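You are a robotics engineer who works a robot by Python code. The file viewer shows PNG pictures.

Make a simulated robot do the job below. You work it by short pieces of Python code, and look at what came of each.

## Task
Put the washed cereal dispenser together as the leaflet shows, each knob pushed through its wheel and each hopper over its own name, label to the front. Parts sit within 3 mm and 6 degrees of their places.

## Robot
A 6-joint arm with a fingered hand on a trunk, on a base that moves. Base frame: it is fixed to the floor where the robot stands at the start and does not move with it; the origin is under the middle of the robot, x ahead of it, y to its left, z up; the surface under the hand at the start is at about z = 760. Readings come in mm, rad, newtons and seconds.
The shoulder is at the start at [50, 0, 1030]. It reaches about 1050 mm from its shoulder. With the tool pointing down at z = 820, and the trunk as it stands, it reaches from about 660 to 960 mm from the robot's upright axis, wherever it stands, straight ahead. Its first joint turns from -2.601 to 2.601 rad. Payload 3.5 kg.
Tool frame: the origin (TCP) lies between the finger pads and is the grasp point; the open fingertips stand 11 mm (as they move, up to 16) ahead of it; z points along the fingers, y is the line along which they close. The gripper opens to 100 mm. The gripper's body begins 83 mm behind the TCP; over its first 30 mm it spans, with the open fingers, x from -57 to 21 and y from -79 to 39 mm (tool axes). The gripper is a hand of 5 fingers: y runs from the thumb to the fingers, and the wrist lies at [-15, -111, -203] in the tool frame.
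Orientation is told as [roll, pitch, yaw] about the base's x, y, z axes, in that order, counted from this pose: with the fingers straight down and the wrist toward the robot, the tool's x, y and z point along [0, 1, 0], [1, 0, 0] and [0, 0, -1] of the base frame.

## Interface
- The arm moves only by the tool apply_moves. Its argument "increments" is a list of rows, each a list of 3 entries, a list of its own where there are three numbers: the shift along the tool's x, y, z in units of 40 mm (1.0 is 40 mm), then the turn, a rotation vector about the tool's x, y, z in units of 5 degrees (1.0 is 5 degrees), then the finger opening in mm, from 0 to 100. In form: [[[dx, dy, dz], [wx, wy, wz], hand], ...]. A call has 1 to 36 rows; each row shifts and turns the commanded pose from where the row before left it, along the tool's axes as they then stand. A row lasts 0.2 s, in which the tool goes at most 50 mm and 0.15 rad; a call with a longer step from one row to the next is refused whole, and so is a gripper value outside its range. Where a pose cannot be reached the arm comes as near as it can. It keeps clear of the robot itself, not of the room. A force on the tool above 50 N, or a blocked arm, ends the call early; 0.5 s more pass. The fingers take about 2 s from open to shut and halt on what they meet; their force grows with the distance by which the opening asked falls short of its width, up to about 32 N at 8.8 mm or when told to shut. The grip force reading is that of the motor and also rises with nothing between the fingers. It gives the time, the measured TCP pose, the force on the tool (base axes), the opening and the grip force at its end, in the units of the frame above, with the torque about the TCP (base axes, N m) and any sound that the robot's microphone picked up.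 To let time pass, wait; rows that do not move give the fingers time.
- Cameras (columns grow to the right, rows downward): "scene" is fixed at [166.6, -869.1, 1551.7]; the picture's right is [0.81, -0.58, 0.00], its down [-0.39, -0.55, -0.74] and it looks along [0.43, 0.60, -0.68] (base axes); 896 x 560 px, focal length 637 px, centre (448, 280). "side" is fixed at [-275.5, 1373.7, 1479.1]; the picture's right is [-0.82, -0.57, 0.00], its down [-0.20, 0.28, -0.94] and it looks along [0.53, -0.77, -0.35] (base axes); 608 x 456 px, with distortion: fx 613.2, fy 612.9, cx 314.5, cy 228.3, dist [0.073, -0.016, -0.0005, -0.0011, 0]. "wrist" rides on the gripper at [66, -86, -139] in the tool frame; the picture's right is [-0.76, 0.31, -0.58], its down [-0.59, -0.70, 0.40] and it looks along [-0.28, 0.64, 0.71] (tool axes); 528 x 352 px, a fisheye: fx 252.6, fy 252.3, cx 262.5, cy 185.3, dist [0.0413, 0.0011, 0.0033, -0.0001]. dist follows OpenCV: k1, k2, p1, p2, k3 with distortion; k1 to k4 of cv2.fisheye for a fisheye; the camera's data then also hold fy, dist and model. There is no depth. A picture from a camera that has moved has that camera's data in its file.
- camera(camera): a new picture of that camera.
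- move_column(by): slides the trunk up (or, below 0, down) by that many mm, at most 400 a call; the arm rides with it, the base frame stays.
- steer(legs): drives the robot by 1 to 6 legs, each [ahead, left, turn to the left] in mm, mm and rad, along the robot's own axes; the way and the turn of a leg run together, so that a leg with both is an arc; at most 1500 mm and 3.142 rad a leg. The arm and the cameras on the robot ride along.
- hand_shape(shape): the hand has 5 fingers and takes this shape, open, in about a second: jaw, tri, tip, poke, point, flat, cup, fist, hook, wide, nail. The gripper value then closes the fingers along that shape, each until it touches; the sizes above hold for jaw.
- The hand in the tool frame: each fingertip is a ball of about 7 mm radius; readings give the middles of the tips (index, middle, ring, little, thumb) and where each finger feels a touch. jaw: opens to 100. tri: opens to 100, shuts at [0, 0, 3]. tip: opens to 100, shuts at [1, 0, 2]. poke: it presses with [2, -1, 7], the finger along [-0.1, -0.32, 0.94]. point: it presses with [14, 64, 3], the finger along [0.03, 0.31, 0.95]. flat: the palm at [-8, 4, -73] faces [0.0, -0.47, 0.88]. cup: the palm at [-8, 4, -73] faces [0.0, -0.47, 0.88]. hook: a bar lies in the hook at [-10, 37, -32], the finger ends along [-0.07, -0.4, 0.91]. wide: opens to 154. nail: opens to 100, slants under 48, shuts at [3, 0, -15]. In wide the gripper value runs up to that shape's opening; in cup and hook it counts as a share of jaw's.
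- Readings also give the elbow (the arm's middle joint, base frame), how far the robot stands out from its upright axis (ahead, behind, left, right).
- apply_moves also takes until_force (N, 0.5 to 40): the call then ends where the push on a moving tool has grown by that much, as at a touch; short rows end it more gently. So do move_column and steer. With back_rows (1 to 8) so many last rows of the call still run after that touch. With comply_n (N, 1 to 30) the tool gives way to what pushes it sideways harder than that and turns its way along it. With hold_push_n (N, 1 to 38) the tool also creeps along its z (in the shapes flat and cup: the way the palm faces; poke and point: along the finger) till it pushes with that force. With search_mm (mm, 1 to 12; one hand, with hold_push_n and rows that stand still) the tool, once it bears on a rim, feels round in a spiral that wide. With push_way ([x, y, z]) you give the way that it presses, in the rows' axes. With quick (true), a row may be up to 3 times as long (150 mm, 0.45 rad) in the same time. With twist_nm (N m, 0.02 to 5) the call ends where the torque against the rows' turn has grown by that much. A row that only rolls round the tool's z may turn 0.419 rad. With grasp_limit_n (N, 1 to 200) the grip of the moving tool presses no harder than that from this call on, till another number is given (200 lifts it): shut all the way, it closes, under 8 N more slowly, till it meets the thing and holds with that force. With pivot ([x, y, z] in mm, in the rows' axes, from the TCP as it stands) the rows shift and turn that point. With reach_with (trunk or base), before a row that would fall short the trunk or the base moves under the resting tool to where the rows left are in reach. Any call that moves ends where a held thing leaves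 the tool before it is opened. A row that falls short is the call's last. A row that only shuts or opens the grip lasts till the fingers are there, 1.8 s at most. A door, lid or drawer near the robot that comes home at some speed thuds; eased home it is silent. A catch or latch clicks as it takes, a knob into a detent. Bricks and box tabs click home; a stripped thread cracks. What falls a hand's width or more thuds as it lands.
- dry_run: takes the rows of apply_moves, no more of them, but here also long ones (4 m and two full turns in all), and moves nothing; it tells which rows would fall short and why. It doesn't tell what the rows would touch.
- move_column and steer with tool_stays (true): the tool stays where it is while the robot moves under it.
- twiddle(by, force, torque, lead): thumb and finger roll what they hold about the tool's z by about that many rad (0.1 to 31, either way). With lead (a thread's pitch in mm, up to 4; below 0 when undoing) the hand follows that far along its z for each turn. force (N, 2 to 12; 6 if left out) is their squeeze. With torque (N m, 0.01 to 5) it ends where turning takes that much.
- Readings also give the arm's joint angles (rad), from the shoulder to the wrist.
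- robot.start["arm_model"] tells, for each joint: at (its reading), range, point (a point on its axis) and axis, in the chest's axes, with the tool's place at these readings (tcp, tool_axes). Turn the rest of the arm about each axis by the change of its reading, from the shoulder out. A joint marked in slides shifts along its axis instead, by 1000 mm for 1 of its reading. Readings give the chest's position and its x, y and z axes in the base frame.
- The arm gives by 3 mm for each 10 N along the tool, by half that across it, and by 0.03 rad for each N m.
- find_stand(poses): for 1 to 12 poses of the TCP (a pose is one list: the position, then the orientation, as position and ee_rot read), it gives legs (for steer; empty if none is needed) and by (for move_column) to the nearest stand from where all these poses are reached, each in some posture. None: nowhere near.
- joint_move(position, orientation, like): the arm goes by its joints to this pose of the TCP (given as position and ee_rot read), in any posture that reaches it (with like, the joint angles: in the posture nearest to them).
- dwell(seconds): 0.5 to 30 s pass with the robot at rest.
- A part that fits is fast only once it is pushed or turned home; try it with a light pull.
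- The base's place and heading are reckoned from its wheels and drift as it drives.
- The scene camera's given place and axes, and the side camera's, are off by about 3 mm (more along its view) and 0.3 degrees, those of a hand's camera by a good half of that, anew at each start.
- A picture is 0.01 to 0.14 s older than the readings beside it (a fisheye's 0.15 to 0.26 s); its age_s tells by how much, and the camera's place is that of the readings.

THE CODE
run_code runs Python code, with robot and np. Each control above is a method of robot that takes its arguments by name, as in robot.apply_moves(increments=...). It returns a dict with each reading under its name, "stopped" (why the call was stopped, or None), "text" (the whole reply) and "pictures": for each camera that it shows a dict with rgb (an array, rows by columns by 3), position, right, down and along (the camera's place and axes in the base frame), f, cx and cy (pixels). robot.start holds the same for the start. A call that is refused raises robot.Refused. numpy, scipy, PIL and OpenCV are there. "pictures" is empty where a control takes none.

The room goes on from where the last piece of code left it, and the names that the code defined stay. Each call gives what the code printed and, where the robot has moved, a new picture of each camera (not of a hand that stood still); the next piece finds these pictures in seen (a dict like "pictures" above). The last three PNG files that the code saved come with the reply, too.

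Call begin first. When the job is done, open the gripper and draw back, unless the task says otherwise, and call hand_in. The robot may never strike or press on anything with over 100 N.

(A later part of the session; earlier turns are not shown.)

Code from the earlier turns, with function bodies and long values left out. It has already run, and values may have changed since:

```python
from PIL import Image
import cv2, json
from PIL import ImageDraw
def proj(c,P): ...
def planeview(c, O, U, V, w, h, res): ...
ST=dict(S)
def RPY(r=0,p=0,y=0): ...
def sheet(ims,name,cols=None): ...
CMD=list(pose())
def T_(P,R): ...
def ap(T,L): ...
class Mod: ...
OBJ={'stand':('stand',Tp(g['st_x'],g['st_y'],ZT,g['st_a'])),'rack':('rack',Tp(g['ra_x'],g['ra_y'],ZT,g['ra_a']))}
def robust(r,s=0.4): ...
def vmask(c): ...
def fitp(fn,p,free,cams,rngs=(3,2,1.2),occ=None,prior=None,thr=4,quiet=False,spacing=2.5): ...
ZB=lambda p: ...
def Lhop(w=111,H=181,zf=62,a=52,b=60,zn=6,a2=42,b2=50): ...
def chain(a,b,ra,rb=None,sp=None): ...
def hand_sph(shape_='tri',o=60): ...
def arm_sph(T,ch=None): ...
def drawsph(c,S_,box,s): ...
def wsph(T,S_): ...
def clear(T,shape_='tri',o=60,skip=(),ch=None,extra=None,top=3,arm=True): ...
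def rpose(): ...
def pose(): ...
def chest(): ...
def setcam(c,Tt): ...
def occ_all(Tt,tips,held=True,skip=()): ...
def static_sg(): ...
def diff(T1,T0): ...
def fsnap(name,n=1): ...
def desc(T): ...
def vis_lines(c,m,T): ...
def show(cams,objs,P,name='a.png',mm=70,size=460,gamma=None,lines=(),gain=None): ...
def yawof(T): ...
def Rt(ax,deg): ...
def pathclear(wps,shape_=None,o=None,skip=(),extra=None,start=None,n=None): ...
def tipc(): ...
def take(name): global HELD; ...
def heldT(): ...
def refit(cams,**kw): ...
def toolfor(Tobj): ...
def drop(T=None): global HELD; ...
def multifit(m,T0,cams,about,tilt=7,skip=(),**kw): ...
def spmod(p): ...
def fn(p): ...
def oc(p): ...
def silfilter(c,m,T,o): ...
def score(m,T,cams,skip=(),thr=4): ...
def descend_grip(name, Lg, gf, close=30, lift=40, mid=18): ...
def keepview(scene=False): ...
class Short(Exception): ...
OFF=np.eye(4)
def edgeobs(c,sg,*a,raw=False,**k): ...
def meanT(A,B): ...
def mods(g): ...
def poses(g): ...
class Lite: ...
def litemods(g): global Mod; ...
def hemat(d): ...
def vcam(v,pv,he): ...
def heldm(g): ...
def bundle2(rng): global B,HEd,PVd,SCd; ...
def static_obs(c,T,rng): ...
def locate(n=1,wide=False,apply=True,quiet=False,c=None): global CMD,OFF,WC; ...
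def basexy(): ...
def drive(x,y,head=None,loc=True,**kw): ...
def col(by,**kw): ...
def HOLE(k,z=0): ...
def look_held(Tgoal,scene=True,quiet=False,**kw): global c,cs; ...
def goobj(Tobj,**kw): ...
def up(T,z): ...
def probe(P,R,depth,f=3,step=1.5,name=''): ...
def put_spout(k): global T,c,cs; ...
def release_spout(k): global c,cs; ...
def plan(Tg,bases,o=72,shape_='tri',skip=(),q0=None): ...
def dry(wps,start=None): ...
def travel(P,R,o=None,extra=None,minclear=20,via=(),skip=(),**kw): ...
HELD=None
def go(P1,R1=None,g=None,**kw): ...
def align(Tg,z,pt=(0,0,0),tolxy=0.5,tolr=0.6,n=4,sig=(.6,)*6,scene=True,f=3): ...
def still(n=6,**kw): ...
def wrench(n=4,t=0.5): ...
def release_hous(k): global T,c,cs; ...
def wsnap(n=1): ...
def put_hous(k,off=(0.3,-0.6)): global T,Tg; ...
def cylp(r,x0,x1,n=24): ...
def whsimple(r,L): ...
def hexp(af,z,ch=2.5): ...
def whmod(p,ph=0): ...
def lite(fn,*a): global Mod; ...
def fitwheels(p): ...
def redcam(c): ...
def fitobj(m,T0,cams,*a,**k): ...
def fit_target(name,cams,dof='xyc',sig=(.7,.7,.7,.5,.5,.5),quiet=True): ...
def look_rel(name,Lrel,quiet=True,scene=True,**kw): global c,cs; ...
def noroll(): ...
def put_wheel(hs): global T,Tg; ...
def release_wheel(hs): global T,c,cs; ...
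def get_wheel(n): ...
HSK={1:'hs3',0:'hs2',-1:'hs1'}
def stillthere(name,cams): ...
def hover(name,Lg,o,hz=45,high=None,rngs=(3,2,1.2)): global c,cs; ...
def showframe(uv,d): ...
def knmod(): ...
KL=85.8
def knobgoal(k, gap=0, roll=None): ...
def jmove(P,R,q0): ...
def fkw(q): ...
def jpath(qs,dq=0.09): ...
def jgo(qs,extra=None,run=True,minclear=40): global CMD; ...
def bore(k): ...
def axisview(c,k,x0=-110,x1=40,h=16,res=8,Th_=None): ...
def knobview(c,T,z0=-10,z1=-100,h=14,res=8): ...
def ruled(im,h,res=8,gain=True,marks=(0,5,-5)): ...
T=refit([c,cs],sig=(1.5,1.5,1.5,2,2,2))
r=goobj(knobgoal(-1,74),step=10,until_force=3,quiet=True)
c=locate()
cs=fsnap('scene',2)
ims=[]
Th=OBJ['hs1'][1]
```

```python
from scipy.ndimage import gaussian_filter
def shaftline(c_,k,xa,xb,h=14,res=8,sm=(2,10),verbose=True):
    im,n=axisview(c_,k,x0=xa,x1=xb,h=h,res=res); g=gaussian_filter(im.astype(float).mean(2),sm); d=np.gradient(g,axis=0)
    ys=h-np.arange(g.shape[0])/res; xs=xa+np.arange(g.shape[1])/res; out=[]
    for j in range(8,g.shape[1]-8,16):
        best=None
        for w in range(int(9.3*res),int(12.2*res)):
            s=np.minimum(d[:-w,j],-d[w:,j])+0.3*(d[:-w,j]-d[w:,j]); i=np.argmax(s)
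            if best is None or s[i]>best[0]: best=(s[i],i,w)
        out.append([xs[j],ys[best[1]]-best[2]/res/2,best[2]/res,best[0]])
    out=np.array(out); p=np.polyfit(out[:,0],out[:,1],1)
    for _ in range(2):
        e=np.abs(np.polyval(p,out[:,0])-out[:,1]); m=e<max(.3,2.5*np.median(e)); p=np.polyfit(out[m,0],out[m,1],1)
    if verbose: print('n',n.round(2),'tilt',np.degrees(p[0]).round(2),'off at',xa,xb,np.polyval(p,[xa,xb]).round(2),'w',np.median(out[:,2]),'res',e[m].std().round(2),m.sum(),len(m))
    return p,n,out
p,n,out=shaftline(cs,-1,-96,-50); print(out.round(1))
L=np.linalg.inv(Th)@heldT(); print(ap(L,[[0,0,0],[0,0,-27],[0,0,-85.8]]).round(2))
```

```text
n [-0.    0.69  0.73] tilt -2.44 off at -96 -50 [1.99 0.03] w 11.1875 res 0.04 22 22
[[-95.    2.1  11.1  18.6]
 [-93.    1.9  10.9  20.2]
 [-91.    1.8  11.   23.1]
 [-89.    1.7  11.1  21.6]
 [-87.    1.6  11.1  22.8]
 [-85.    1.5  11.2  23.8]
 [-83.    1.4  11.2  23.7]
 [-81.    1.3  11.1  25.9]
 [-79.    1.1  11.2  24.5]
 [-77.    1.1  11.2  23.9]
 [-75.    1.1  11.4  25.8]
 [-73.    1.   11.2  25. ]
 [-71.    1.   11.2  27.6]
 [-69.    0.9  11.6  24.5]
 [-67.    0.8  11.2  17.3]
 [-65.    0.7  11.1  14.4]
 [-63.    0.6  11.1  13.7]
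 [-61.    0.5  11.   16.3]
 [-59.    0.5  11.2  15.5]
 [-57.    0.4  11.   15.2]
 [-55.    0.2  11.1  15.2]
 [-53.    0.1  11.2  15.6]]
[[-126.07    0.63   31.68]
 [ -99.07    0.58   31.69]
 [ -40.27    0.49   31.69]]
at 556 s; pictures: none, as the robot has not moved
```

```python
from scipy.spatial.transform import Rotation as Rot_
def fixheld(k,p,n,nw,xa,xb):
    # make the model's axis agree with the line p seen along n, by moving it in the direction the wrist camera can't tell
    Th_=OBJ[HSK[k]][1]; L=np.linalg.inv(Th_)@heldT(); A,B=ap(L,[[0,0,0],[0,0,-85.8]])-[0,0,30.9]
    u=np.cross([1,0,0],nw); u=u/(u@n)
    A2=A+u*(np.polyval(p,A[0])-A@n); B2=B+u*(np.polyval(p,B[0])-B@n)
    a=(B-A)/np.linalg.norm(B-A); b=(B2-A2)/np.linalg.norm(B2-A2); w=np.cross(a,b)
    L2=L.copy(); L2[:3,:3]=Rot_.from_rotvec(w).as_matrix()@L[:3,:3]; L2[:3,3]=A2+[0,0,30.9]
    HELD[2]=np.linalg.inv(T_(*CMD))@Th_@L2; print('head shift',(A2-A).round(2),'tip shift',(B2-B).round(2))
nw=axisview(c,-1)[1]
H0=HELD[2].copy()
fixheld(-1,p,n,nw,-96,-50)
r=goobj(knobgoal(-1,70),step=4,until_force=3,quiet=True); print(r['stopped'])
def kcheck(k,gap,x0=-110,x1=30):
    global c,cs,Th
    c=locate(); cs=fsnap('scene',2); Th=OBJ[HSK[k]][1]
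    L=np.linalg.inv(Th)@heldT(); print('model head,tip',(ap(L,[[0,0,0],[0,0,-85.8]])-[0,0,30.9]).round(2).tolist())
    ims=[]
    for c_ in (c,cs):
        im,n=axisview(c_,k,x0=x0,x1=x1); ims.append(ruled(im,16))
    sheet(ims,'a.png',1)
    show([c,cs],[('hous',Th),('knobf',heldT())],ap(Th,[-40,0,30]),'b.png',mm=70,size=600,lines=bore(k))
kcheck(-1,70)
p,n,out=shaftline(cs,-1,-92,-47)
```

```text
head shift [0.   2.05 1.18] tip shift [ 0.   -1.17 -0.68]
None
locate n 84 med 0.27 corr [ 0.44 -0.28  0.21 -0.11  0.25  0.12] sd [0.92 0.55 0.35]
model head,tip [[-122.72, -0.22, 0.22], [-36.92, -0.04, -0.13]]
n [-0.    0.69  0.73] tilt 0.12 off at -92 -47 [0.77 0.86] w 11.375 res 0.03 22 22
at 557 s; pictures: scene, wrist, side, a.png, b.png
```

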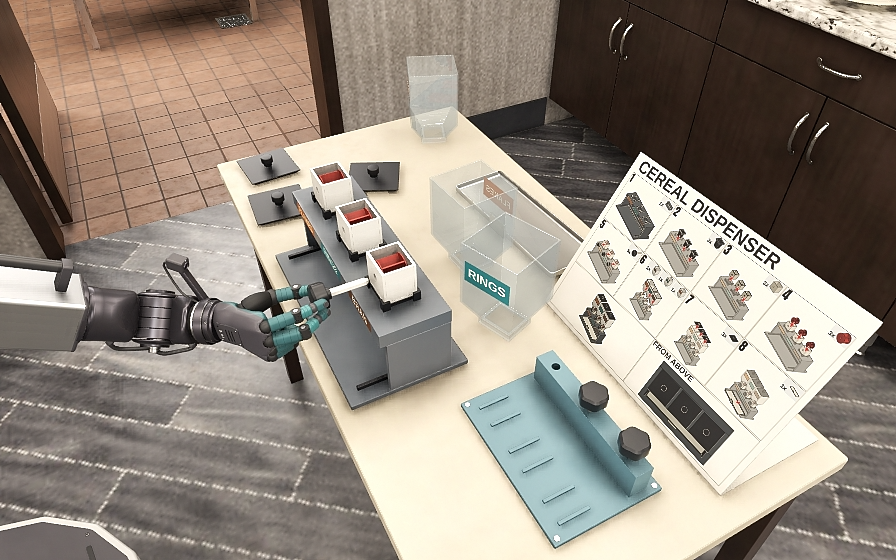

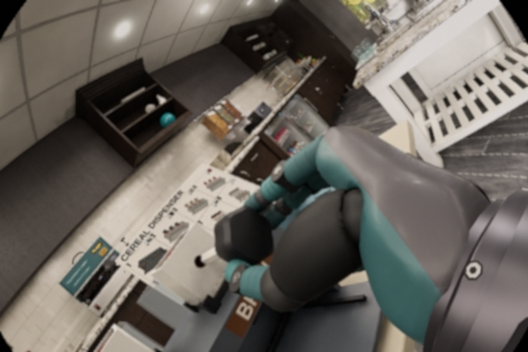

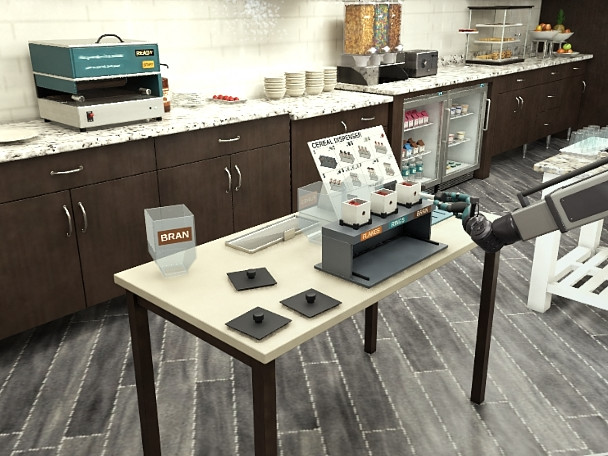

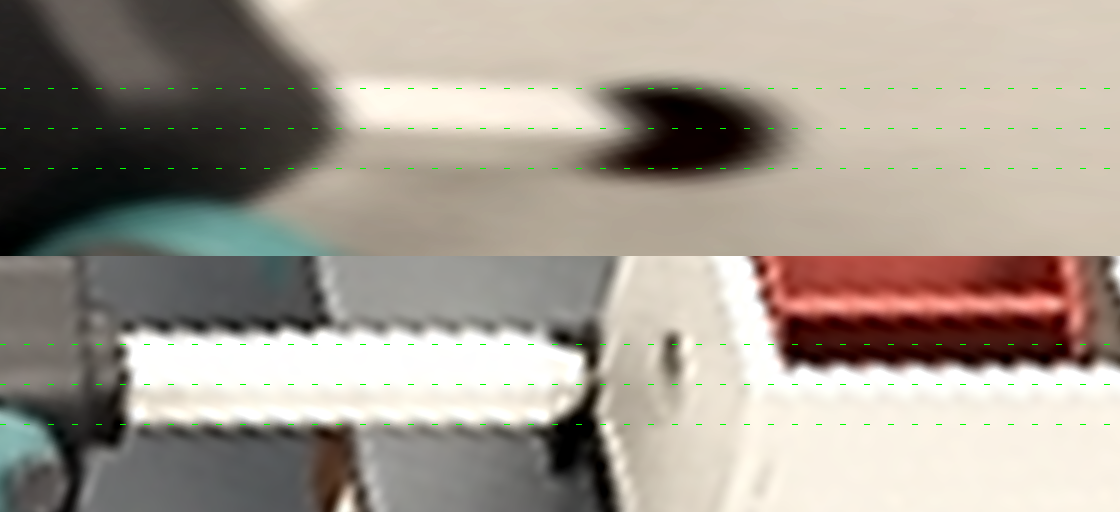

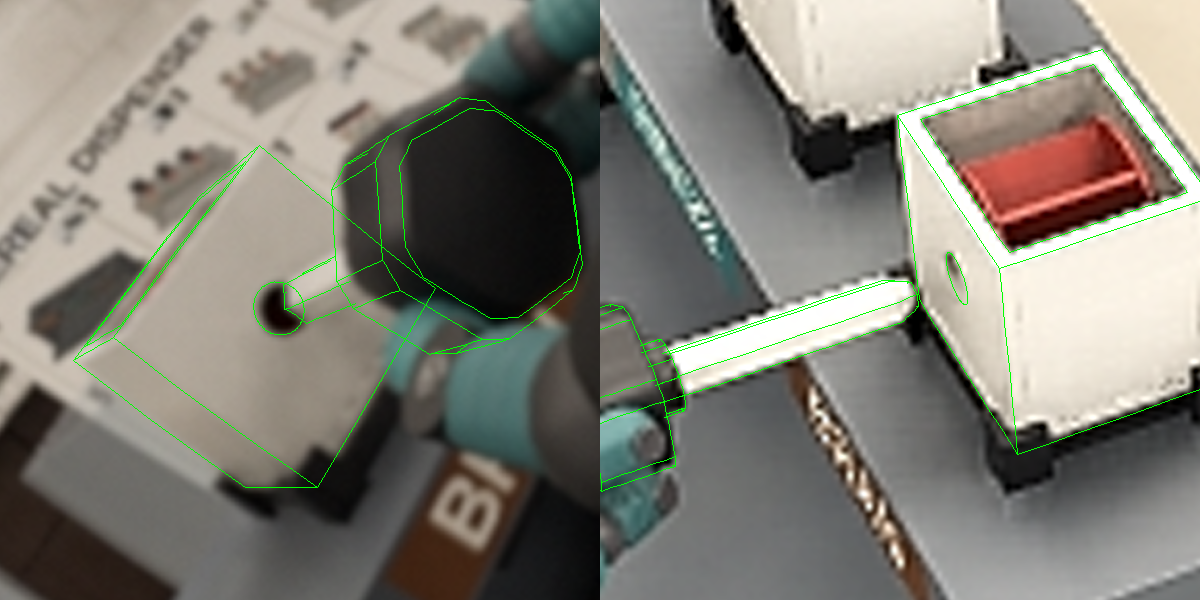

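```python
def housshift(k,ca,cb):
    Th_=OBJ[HSK[k]][1]; out=[]
    for Pl in([0,-30,56],[26,-30,52],[24,28,58]):
        u,v=proj(ca,[ap(Th_,Pl)])[0]; u,v=int(round(u)),int(round(v)); r=8
        A=ca['rgb'][v-r:v+r+1,u-r:u+r+1].astype(np.float32).mean(2); B=cb['rgb'][v-r-6:v+r+7,u-r-6:u+r+7].astype(np.float32).mean(2)
        A=cv2.resize(A,None,fx=6,fy=6,interpolation=cv2.INTER_CUBIC); B=cv2.resize(B,None,fx=6,fy=6,interpolation=cv2.INTER_CUBIC)
        m=cv2.matchTemplate(B,A,cv2.TM_CCOEFF_NORMED); j=np.unravel_index(np.argmax(m),m.shape)
        out.append((np.array(j[::-1])/6-6)*np.linalg.norm(ap(Th_,Pl)-ca['position'])/ca['f'])
    return np.array(out)
def feed(k,n,step,ref,lim=1.6,uf=2.5):
    ax=OBJ[HSK[k]][1][:3,0]
    for i in range(n):
        r=go(CMD[0]+ax*step,step=3,until_force=uf,quiet=True); cs_=fsnap('scene'); s=housshift(k,ref,cs_)
        L=np.linalg.inv(OBJ[HSK[k]][1])@heldT(); gap=-53.2-L[0,3]
        print(i,'gap',gap.round(1),'F',np.round(r['force'],1),'stop',r['stopped'],'hs',s.round(1).tolist())
        if r['stopped'] or np.linalg.norm(s[1:],axis=1).max()>lim: return False
    return True
REF=cs
print(ST.keys())
feed(-1,5,3,REF)
kcheck(-1,55)
```

```text
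dict_keys(['stopped', 'text', 'time', 'position', 'ee_rot', 'wrist_force', 'mean force', 'wrist_torque', 'opening', 'gripper_force', 'shape', 'fingertips', 'touch', 'joint angles', 'elbow', 'trunk travel left (down, up)', 'robot x, y, heading', 'stands out', 'chest position', 'chest axes', 'pictures'])
Traceback (most recent call last):
  File "code101", line 20, in <module>
    feed(-1,5,3,REF)
    ~~~~^^^^^^^^^^^^
  File "code101", line 15, in feed
    print(i,'gap',gap.round(1),'F',np.round(r['force'],1),'stop',r['stopped'],'hs',s.round(1).tolist())
                                            ~^^^^^^^^^
KeyError: 'force'
at 558 s; pictures: scene, wrist, side
```

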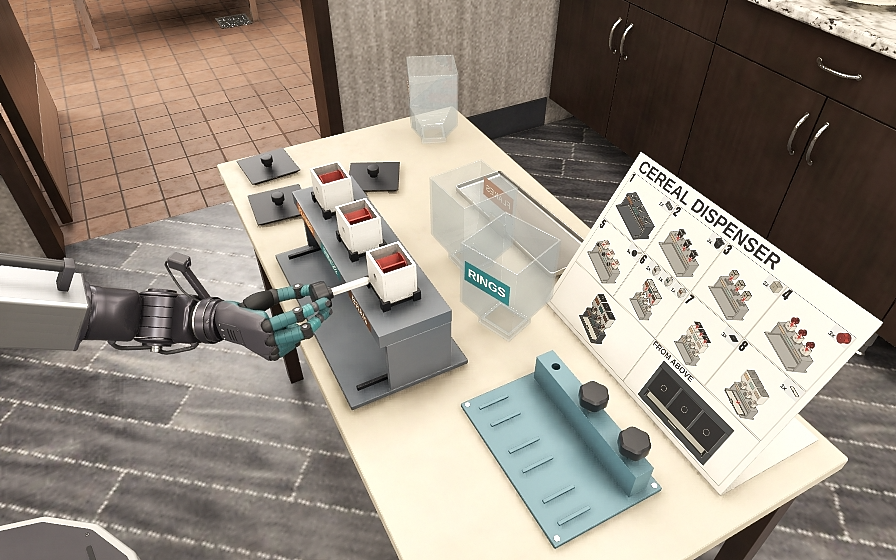

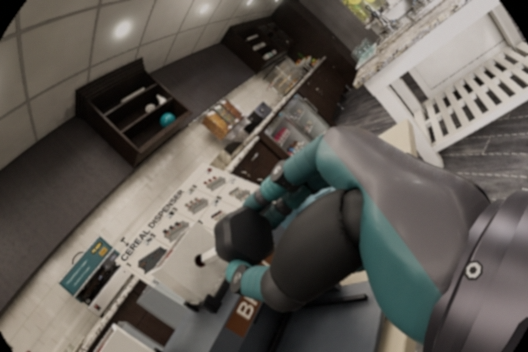

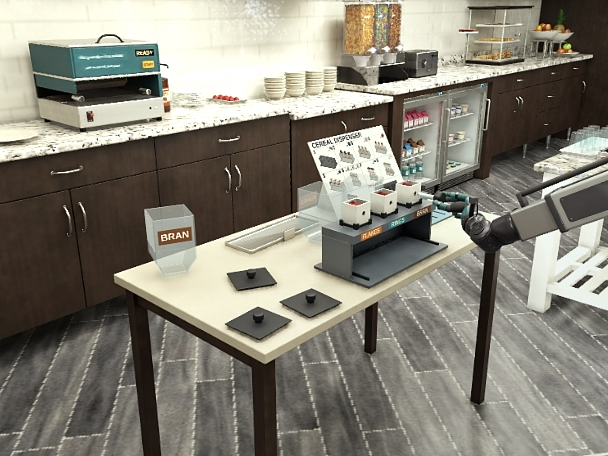

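```python
def feed(k,n,step,ref,lim=1.6,uf=2.5):
    ax=OBJ[HSK[k]][1][:3,0]
    for i in range(n):
        r=go(CMD[0]+ax*step,step=3,until_force=uf,quiet=True); cs_=fsnap('scene'); s=housshift(k,ref,cs_)
        L=np.linalg.inv(OBJ[HSK[k]][1])@heldT(); gap=-53.2-L[0,3]
        print(i,'gap',gap.round(1),'F',np.round(r['wrist_force'],1),'stop',r['stopped'],'hs',s.round(1).tolist())
        if r['stopped'] or np.linalg.norm(s[1:],axis=1).max()>lim: return False
    return True
feed(-1,3,3,REF)
kcheck(-1,55)
p,n,out=shaftline(cs,-1,-80,-42)
```

```text
0 gap 63.5 F [-0.3 -0.3 -0.2] stop None hs [[0.0, 0.0], [0.0, 0.0], [0.0, 0.0]]
1 gap 60.5 F [ 1.  -0.2 -0.8] stop None hs [[0.0, 0.0], [0.0, 0.0], [0.0, 0.0]]
2 gap 57.5 F [ 0.1 -0.9 -0.3] stop None hs [[0.0, 0.0], [0.0, 0.0], [0.0, 0.0]]
locate n 81 med 0.35 corr [ 0.68  0.21  0.59 -0.05  0.04 -0.01] sd [0.9  0.53 0.34]
model head,tip [[-110.08, 0.09, 0.81], [-24.28, 0.26, 0.41]]
n [-0.    0.69  0.73] tilt 0.02 off at -80 -42 [1.11 1.13] w 11.125 res 0.03 18 18
at 560 s; pictures: scene, wrist, side, a.png, b.png
```

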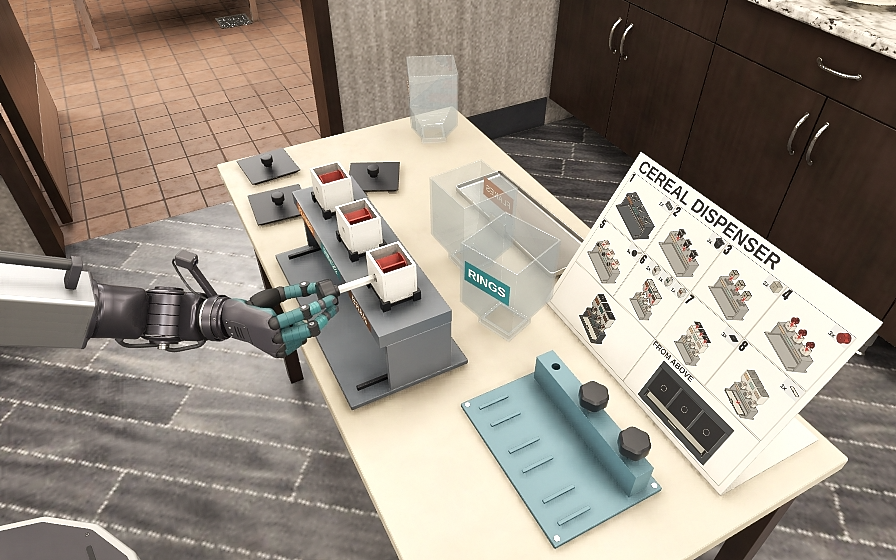

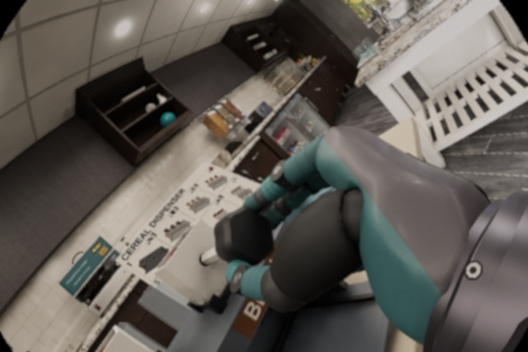

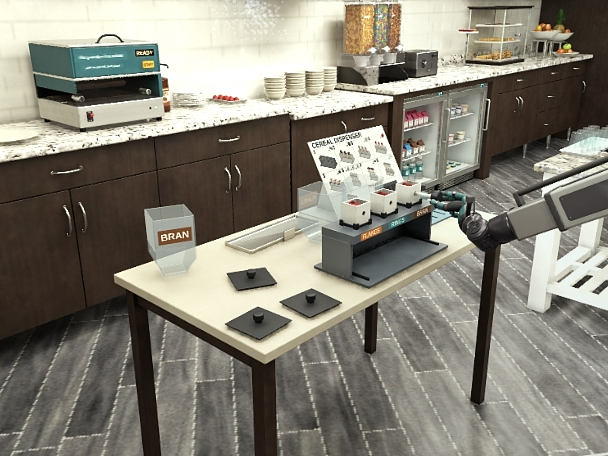

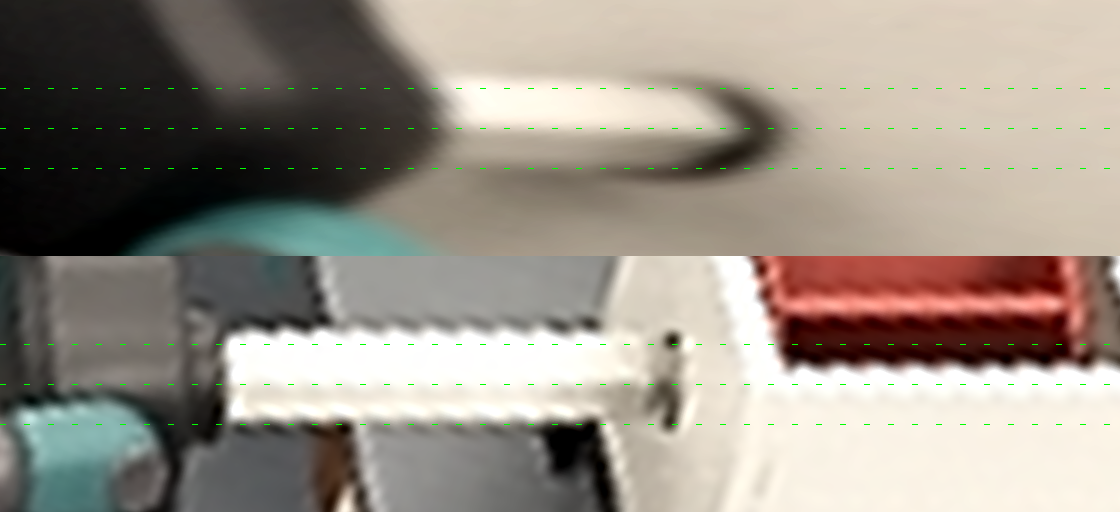

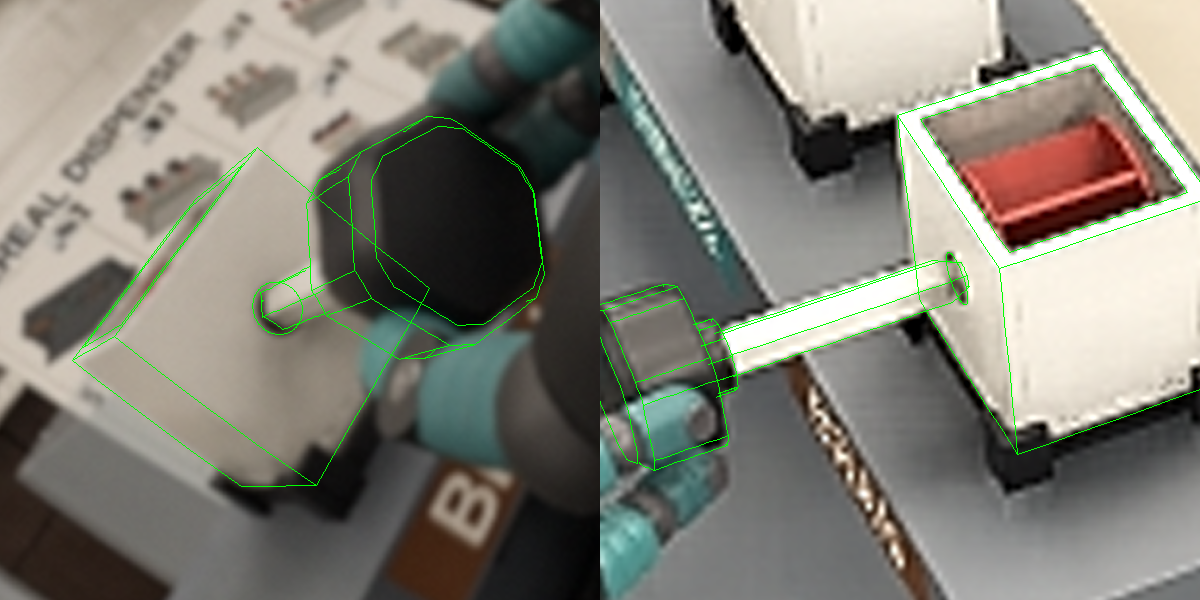

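```python
go(CMD[0]+[0,0,-0.7],step=2,quiet=True)
ok=feed(-1,6,2.5,REF)
kcheck(-1,45)
p,n,out=shaftline(cs,-1,-66,-40)
```

```text
0 gap 54.4 F [ 0.5 -0.5 -0.6] stop None hs [[0.0, 0.0], [0.0, 0.0], [0.0, 0.0]]
1 gap 51.9 F [-0.1 -1.  -0.9] stop None hs [[0.0, 0.0], [0.0, 0.0], [0.0, 0.0]]
2 gap 49.4 F [ 0.3  0.5 -1.4] stop None hs [[0.0, 0.0], [0.0, 0.0], [0.0, 0.0]]
3 gap 46.9 F [-0.5  0.7  0.6] stop None hs [[0.0, 0.0], [0.0, 0.0], [0.0, 0.0]]
4 gap 44.4 F [-0.1 -0.1  0.1] stop None hs [[0.0, 0.0], [0.0, 0.0], [0.0, 0.0]]
5 gap 41.9 F [-0.1  0.  -0.8] stop None hs [[0.0, 0.0], [0.0, 0.0], [0.0, 0.0]]
locate n 82 med 0.36 corr [ 0.13  0.26 -1.16  0.02  0.04 -0.  ] sd [0.92 0.49 0.31]
model head,tip [[-94.98, 0.36, -1.05], [-9.18, 0.53, -1.5]]
n [-0.    0.69  0.73] tilt -0.16 off at -66 -40 [0.16 0.09] w 11.0 res 0.02 12 12
at 565 s; pictures: scene, wrist, side, a.png, b.png
```

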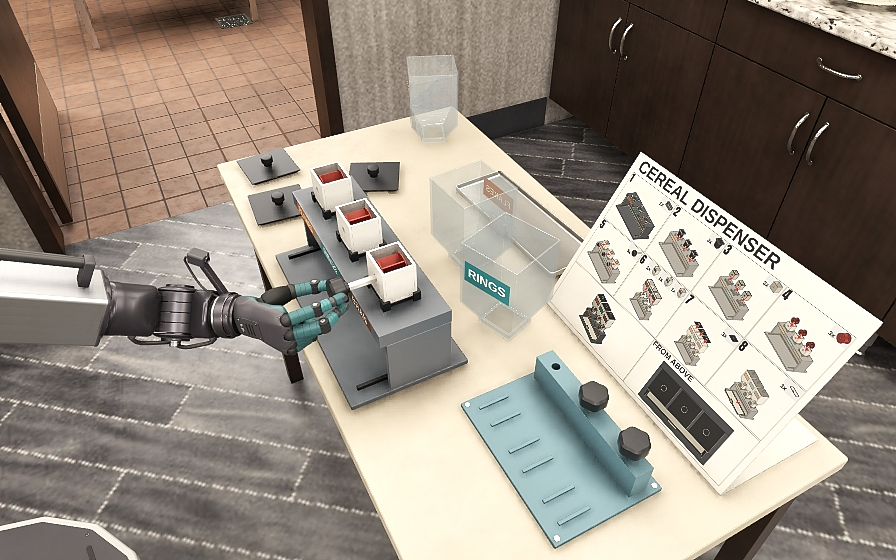

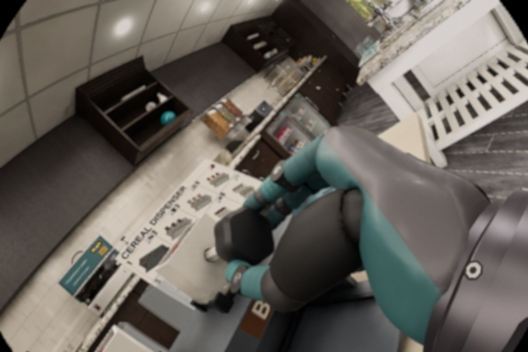

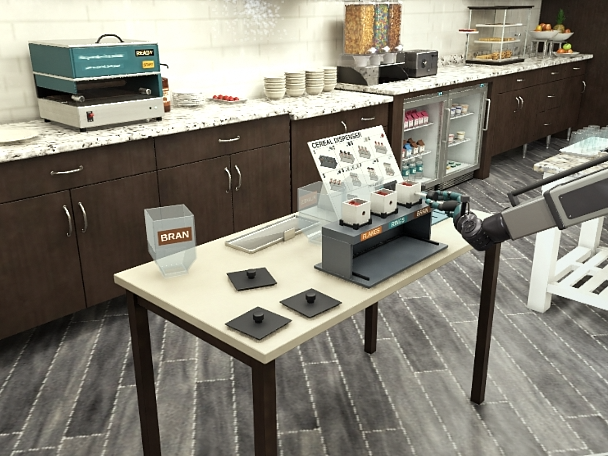

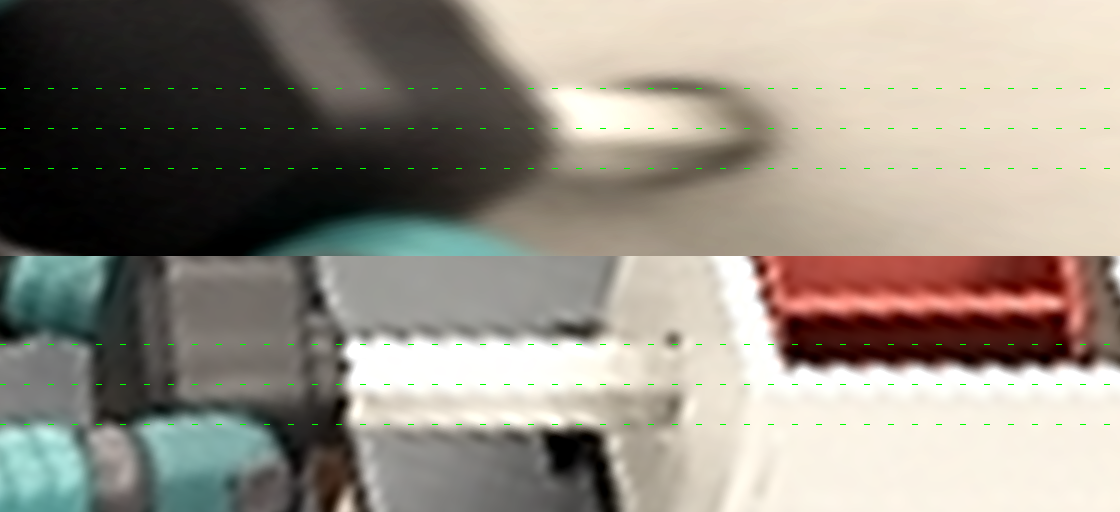

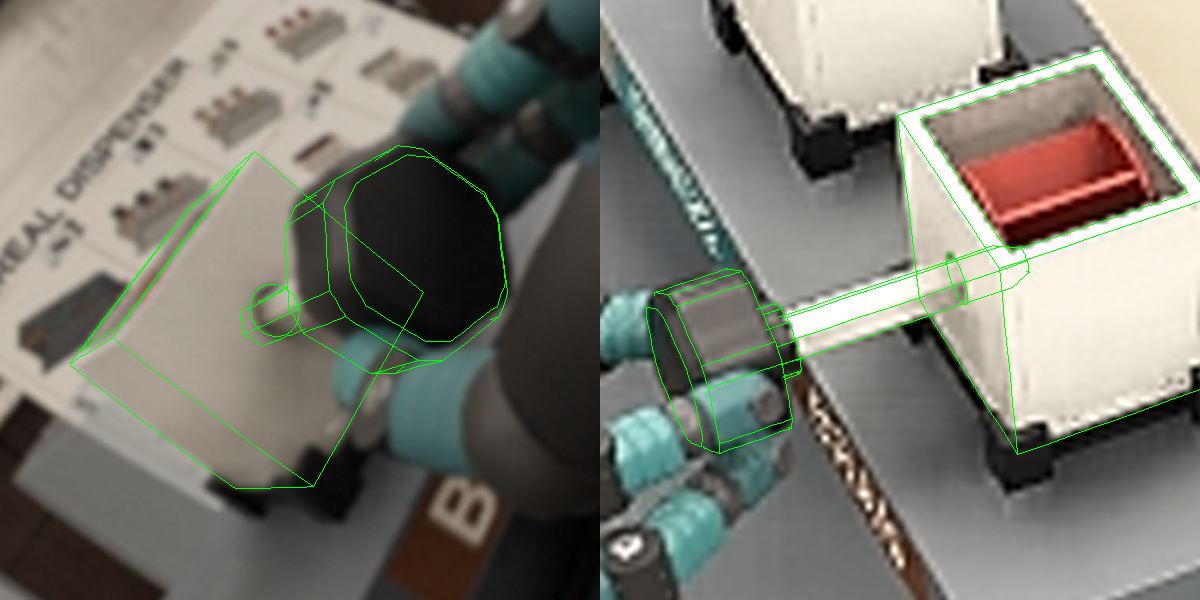

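```python
print(clear(T_(*toolfor(knobgoal(-1,0))),'tri',28,skip=['hs1','wh2']))
go(CMD[0]+[0,0,0.9],step=2,quiet=True)
ok=feed(-1,6,4,REF)
kcheck(-1,17,x0=-80,x1=60)
```

```text
[(9.9, 'stand', [-8, 22, 4]), (21.0, 'sp3', [-8, 22, 4]), (70.9, 'hs2', [0, -30, -15])]
0 gap 37.8 F [ 0.  -0.1 -1.1] stop None hs [[0.0, 0.0], [0.0, 0.0], [0.0, 0.0]]
1 gap 33.8 F [ 0.4  0.4 -0.4] stop None hs [[0.2, 0.0], [0.2, 0.2], [0.0, 0.0]]
2 gap 29.8 F [ 0.   0.2 -1.1] stop None hs [[-8.4, 2.8], [0.2, 0.2], [0.0, 0.0]]
3 gap 25.8 F [0.1 0.1 0. ] stop None hs [[4.2, -1.4], [0.2, 0.2], [0.0, 0.0]]
4 gap 21.8 F [-0.4 -0.2  0.7] stop None hs [[0.0, 0.0], [0.2, 0.0], [0.0, 0.0]]
5 gap 17.8 F [-0.8 -0.4 -0.3] stop None hs [[0.0, 0.0], [0.2, 0.0], [0.2, 0.0]]
locate n 65 med 0.32 corr [-0.23  0.03  0.93 -0.05  0.04 -0.01] sd [0.94 0.46 0.25]
model head,tip [[-71.21, 0.36, 0.78], [14.59, 0.51, 0.28]]
at 571 s; pictures: scene, wrist, side, a.png, b.png
```

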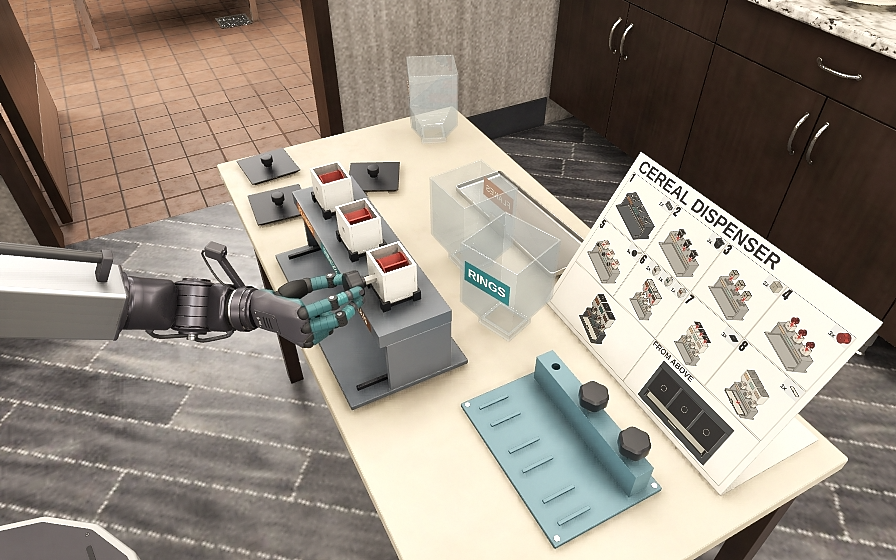

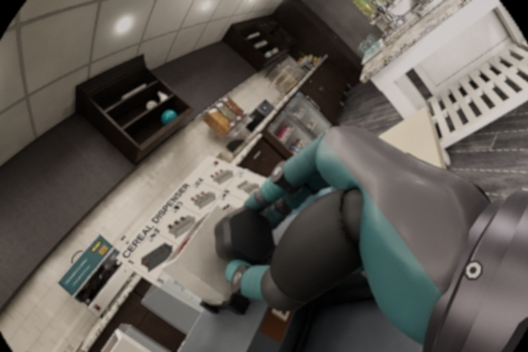

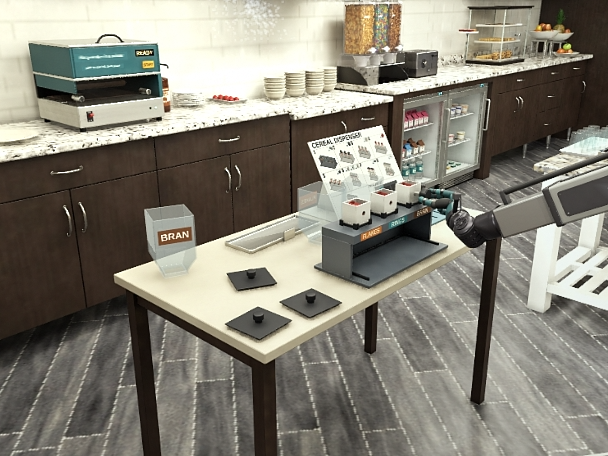

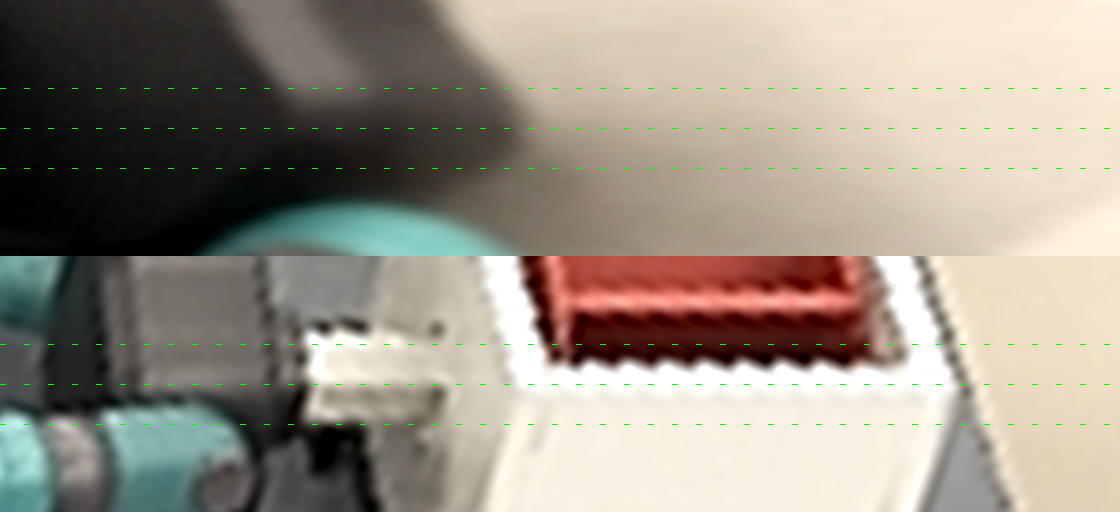

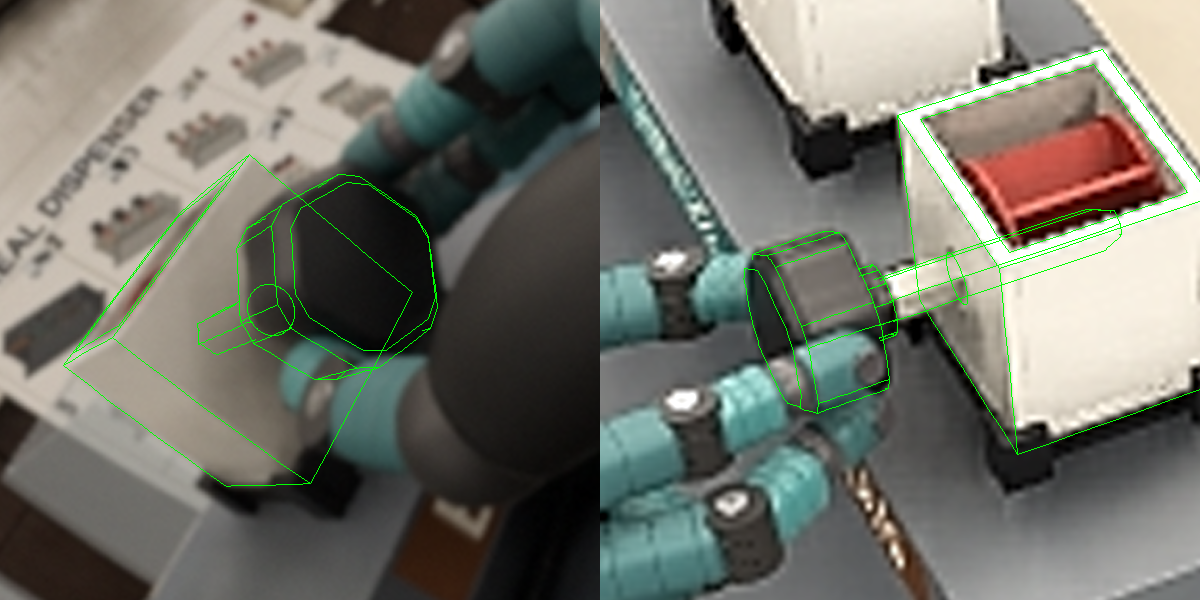

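```python
go(CMD[0]+[0,0,-0.5],step=2,quiet=True)
ok=feed(-1,6,2.2,REF)
kcheck(-1,3,x0=-80,x1=60)
```

```text
0 gap 15.8 F [ 0.8  0.2 -0.5] stop None hs [[-0.5, 0.0], [0.2, 0.0], [0.2, 0.0]]
1 gap 13.6 F [ 0.3  0.2 -1.2] stop None hs [[-0.7, 0.0], [0.5, 0.0], [0.2, -0.2]]
2 gap 11.4 F [-0.2 -0.2 -0.6] stop None hs [[-0.7, 0.0], [0.5, 0.0], [0.2, -0.2]]
3 gap 9.2 F [-0.3  1.5  0. ] stop None hs [[-4.7, 1.4], [0.5, 0.0], [0.2, -0.2]]
4 gap 7.0 F [-0.4 -0.2 -0.1] stop None hs [[0.0, 0.0], [0.2, 0.0], [0.2, 0.0]]
5 gap 4.8 F [-0.1 -0.2 -0.6] stop None hs [[-0.7, 0.0], [0.5, -0.2], [0.2, -0.2]]
locate n 63 med 0.28 corr [ 0.52  0.2   0.17  0.06 -0.02 -0.03] sd [0.98 0.42 0.23]
model head,tip [[-57.52, 0.63, 0.46], [28.28, 0.73, -0.03]]
at 576 s; pictures: scene, wrist, side, a.png, b.png
```

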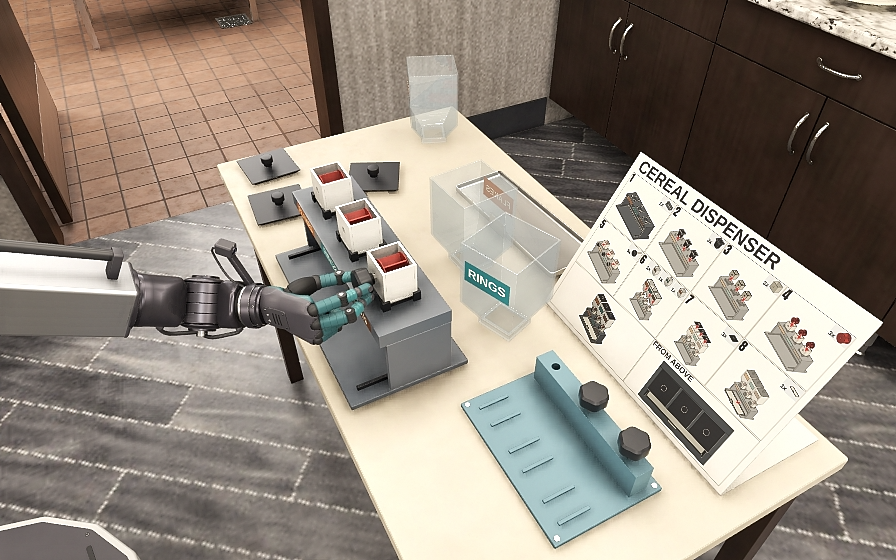

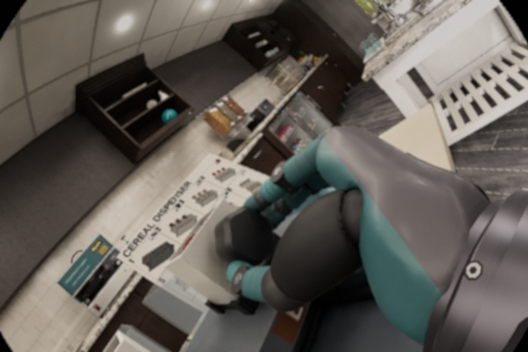

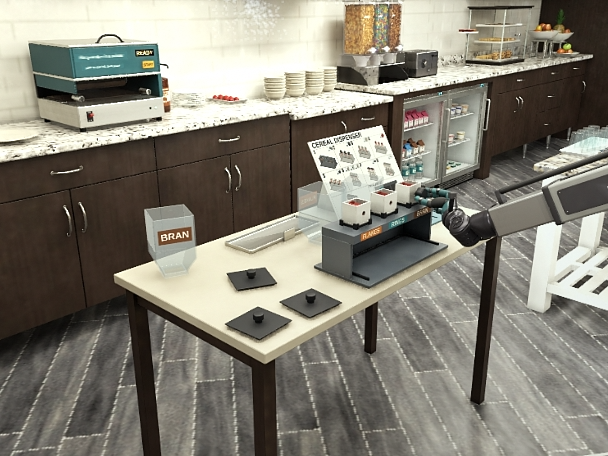

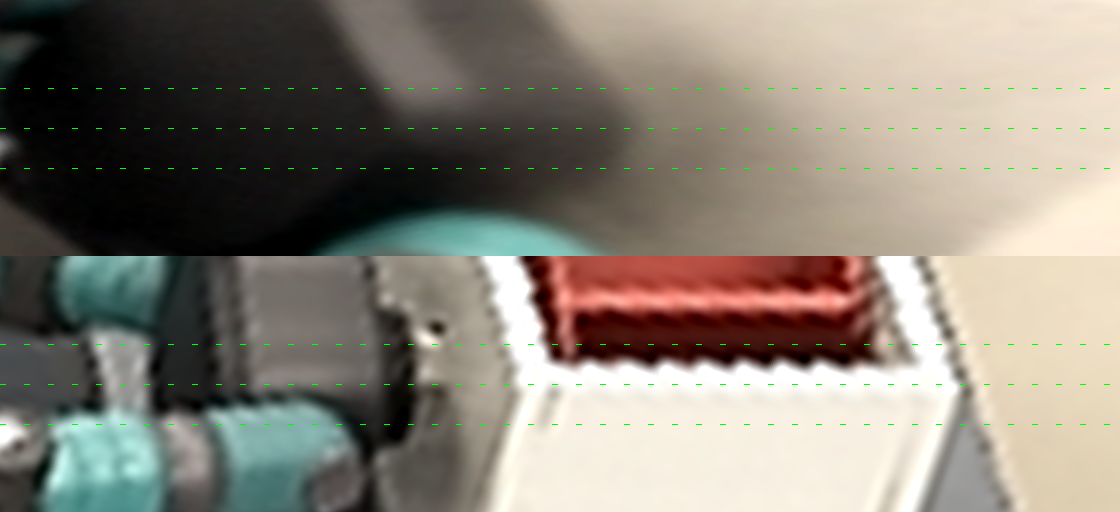

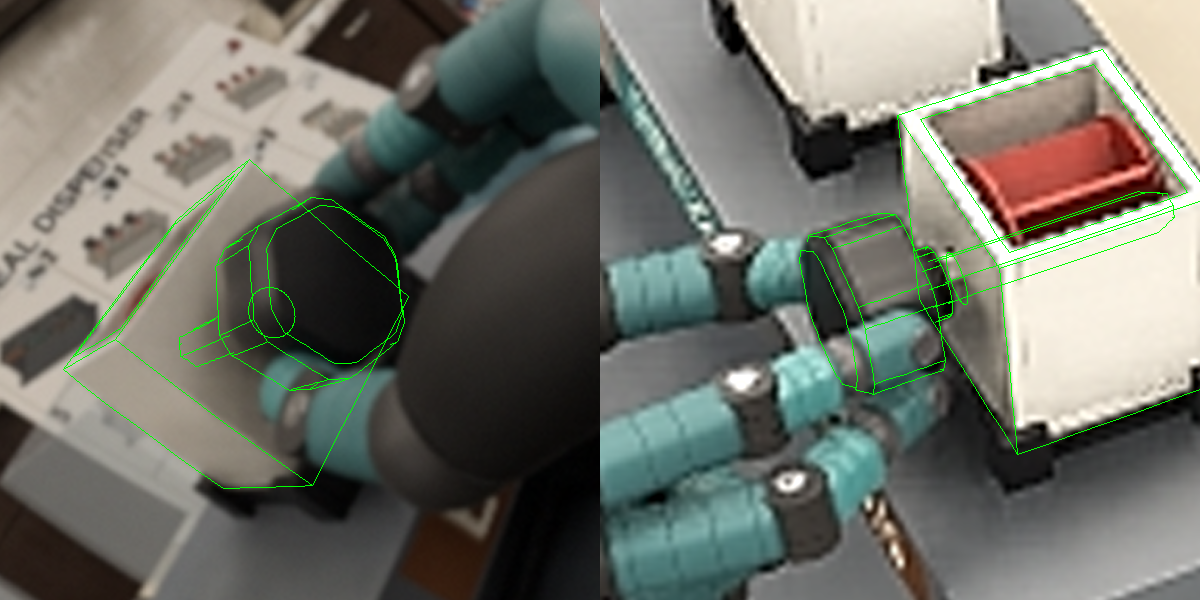

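```python
ok=feed(-1,5,1.0,REF,lim=0.95)
kcheck(-1,0,x0=-80,x1=60)
```

```text
0 gap 3.3 F [ 0.3 -0.5 -1. ] stop None hs [[-0.9, 0.0], [0.7, 0.0], [0.7, -0.2]]
1 gap 2.3 F [-0.6  0.  -0.4] stop None hs [[3.0, -1.4], [0.9, -0.2], [1.0, -0.2]]
locate n 59 med 0.3 corr [-0.06 -0.32 -0.11  0.01 -0.03  0.01] sd [0.87 0.41 0.23]
model head,tip [[-55.53, 0.3, 0.34], [30.27, 0.42, -0.1]]
at 578 s; pictures: scene, wrist, side, a.png, b.png
```

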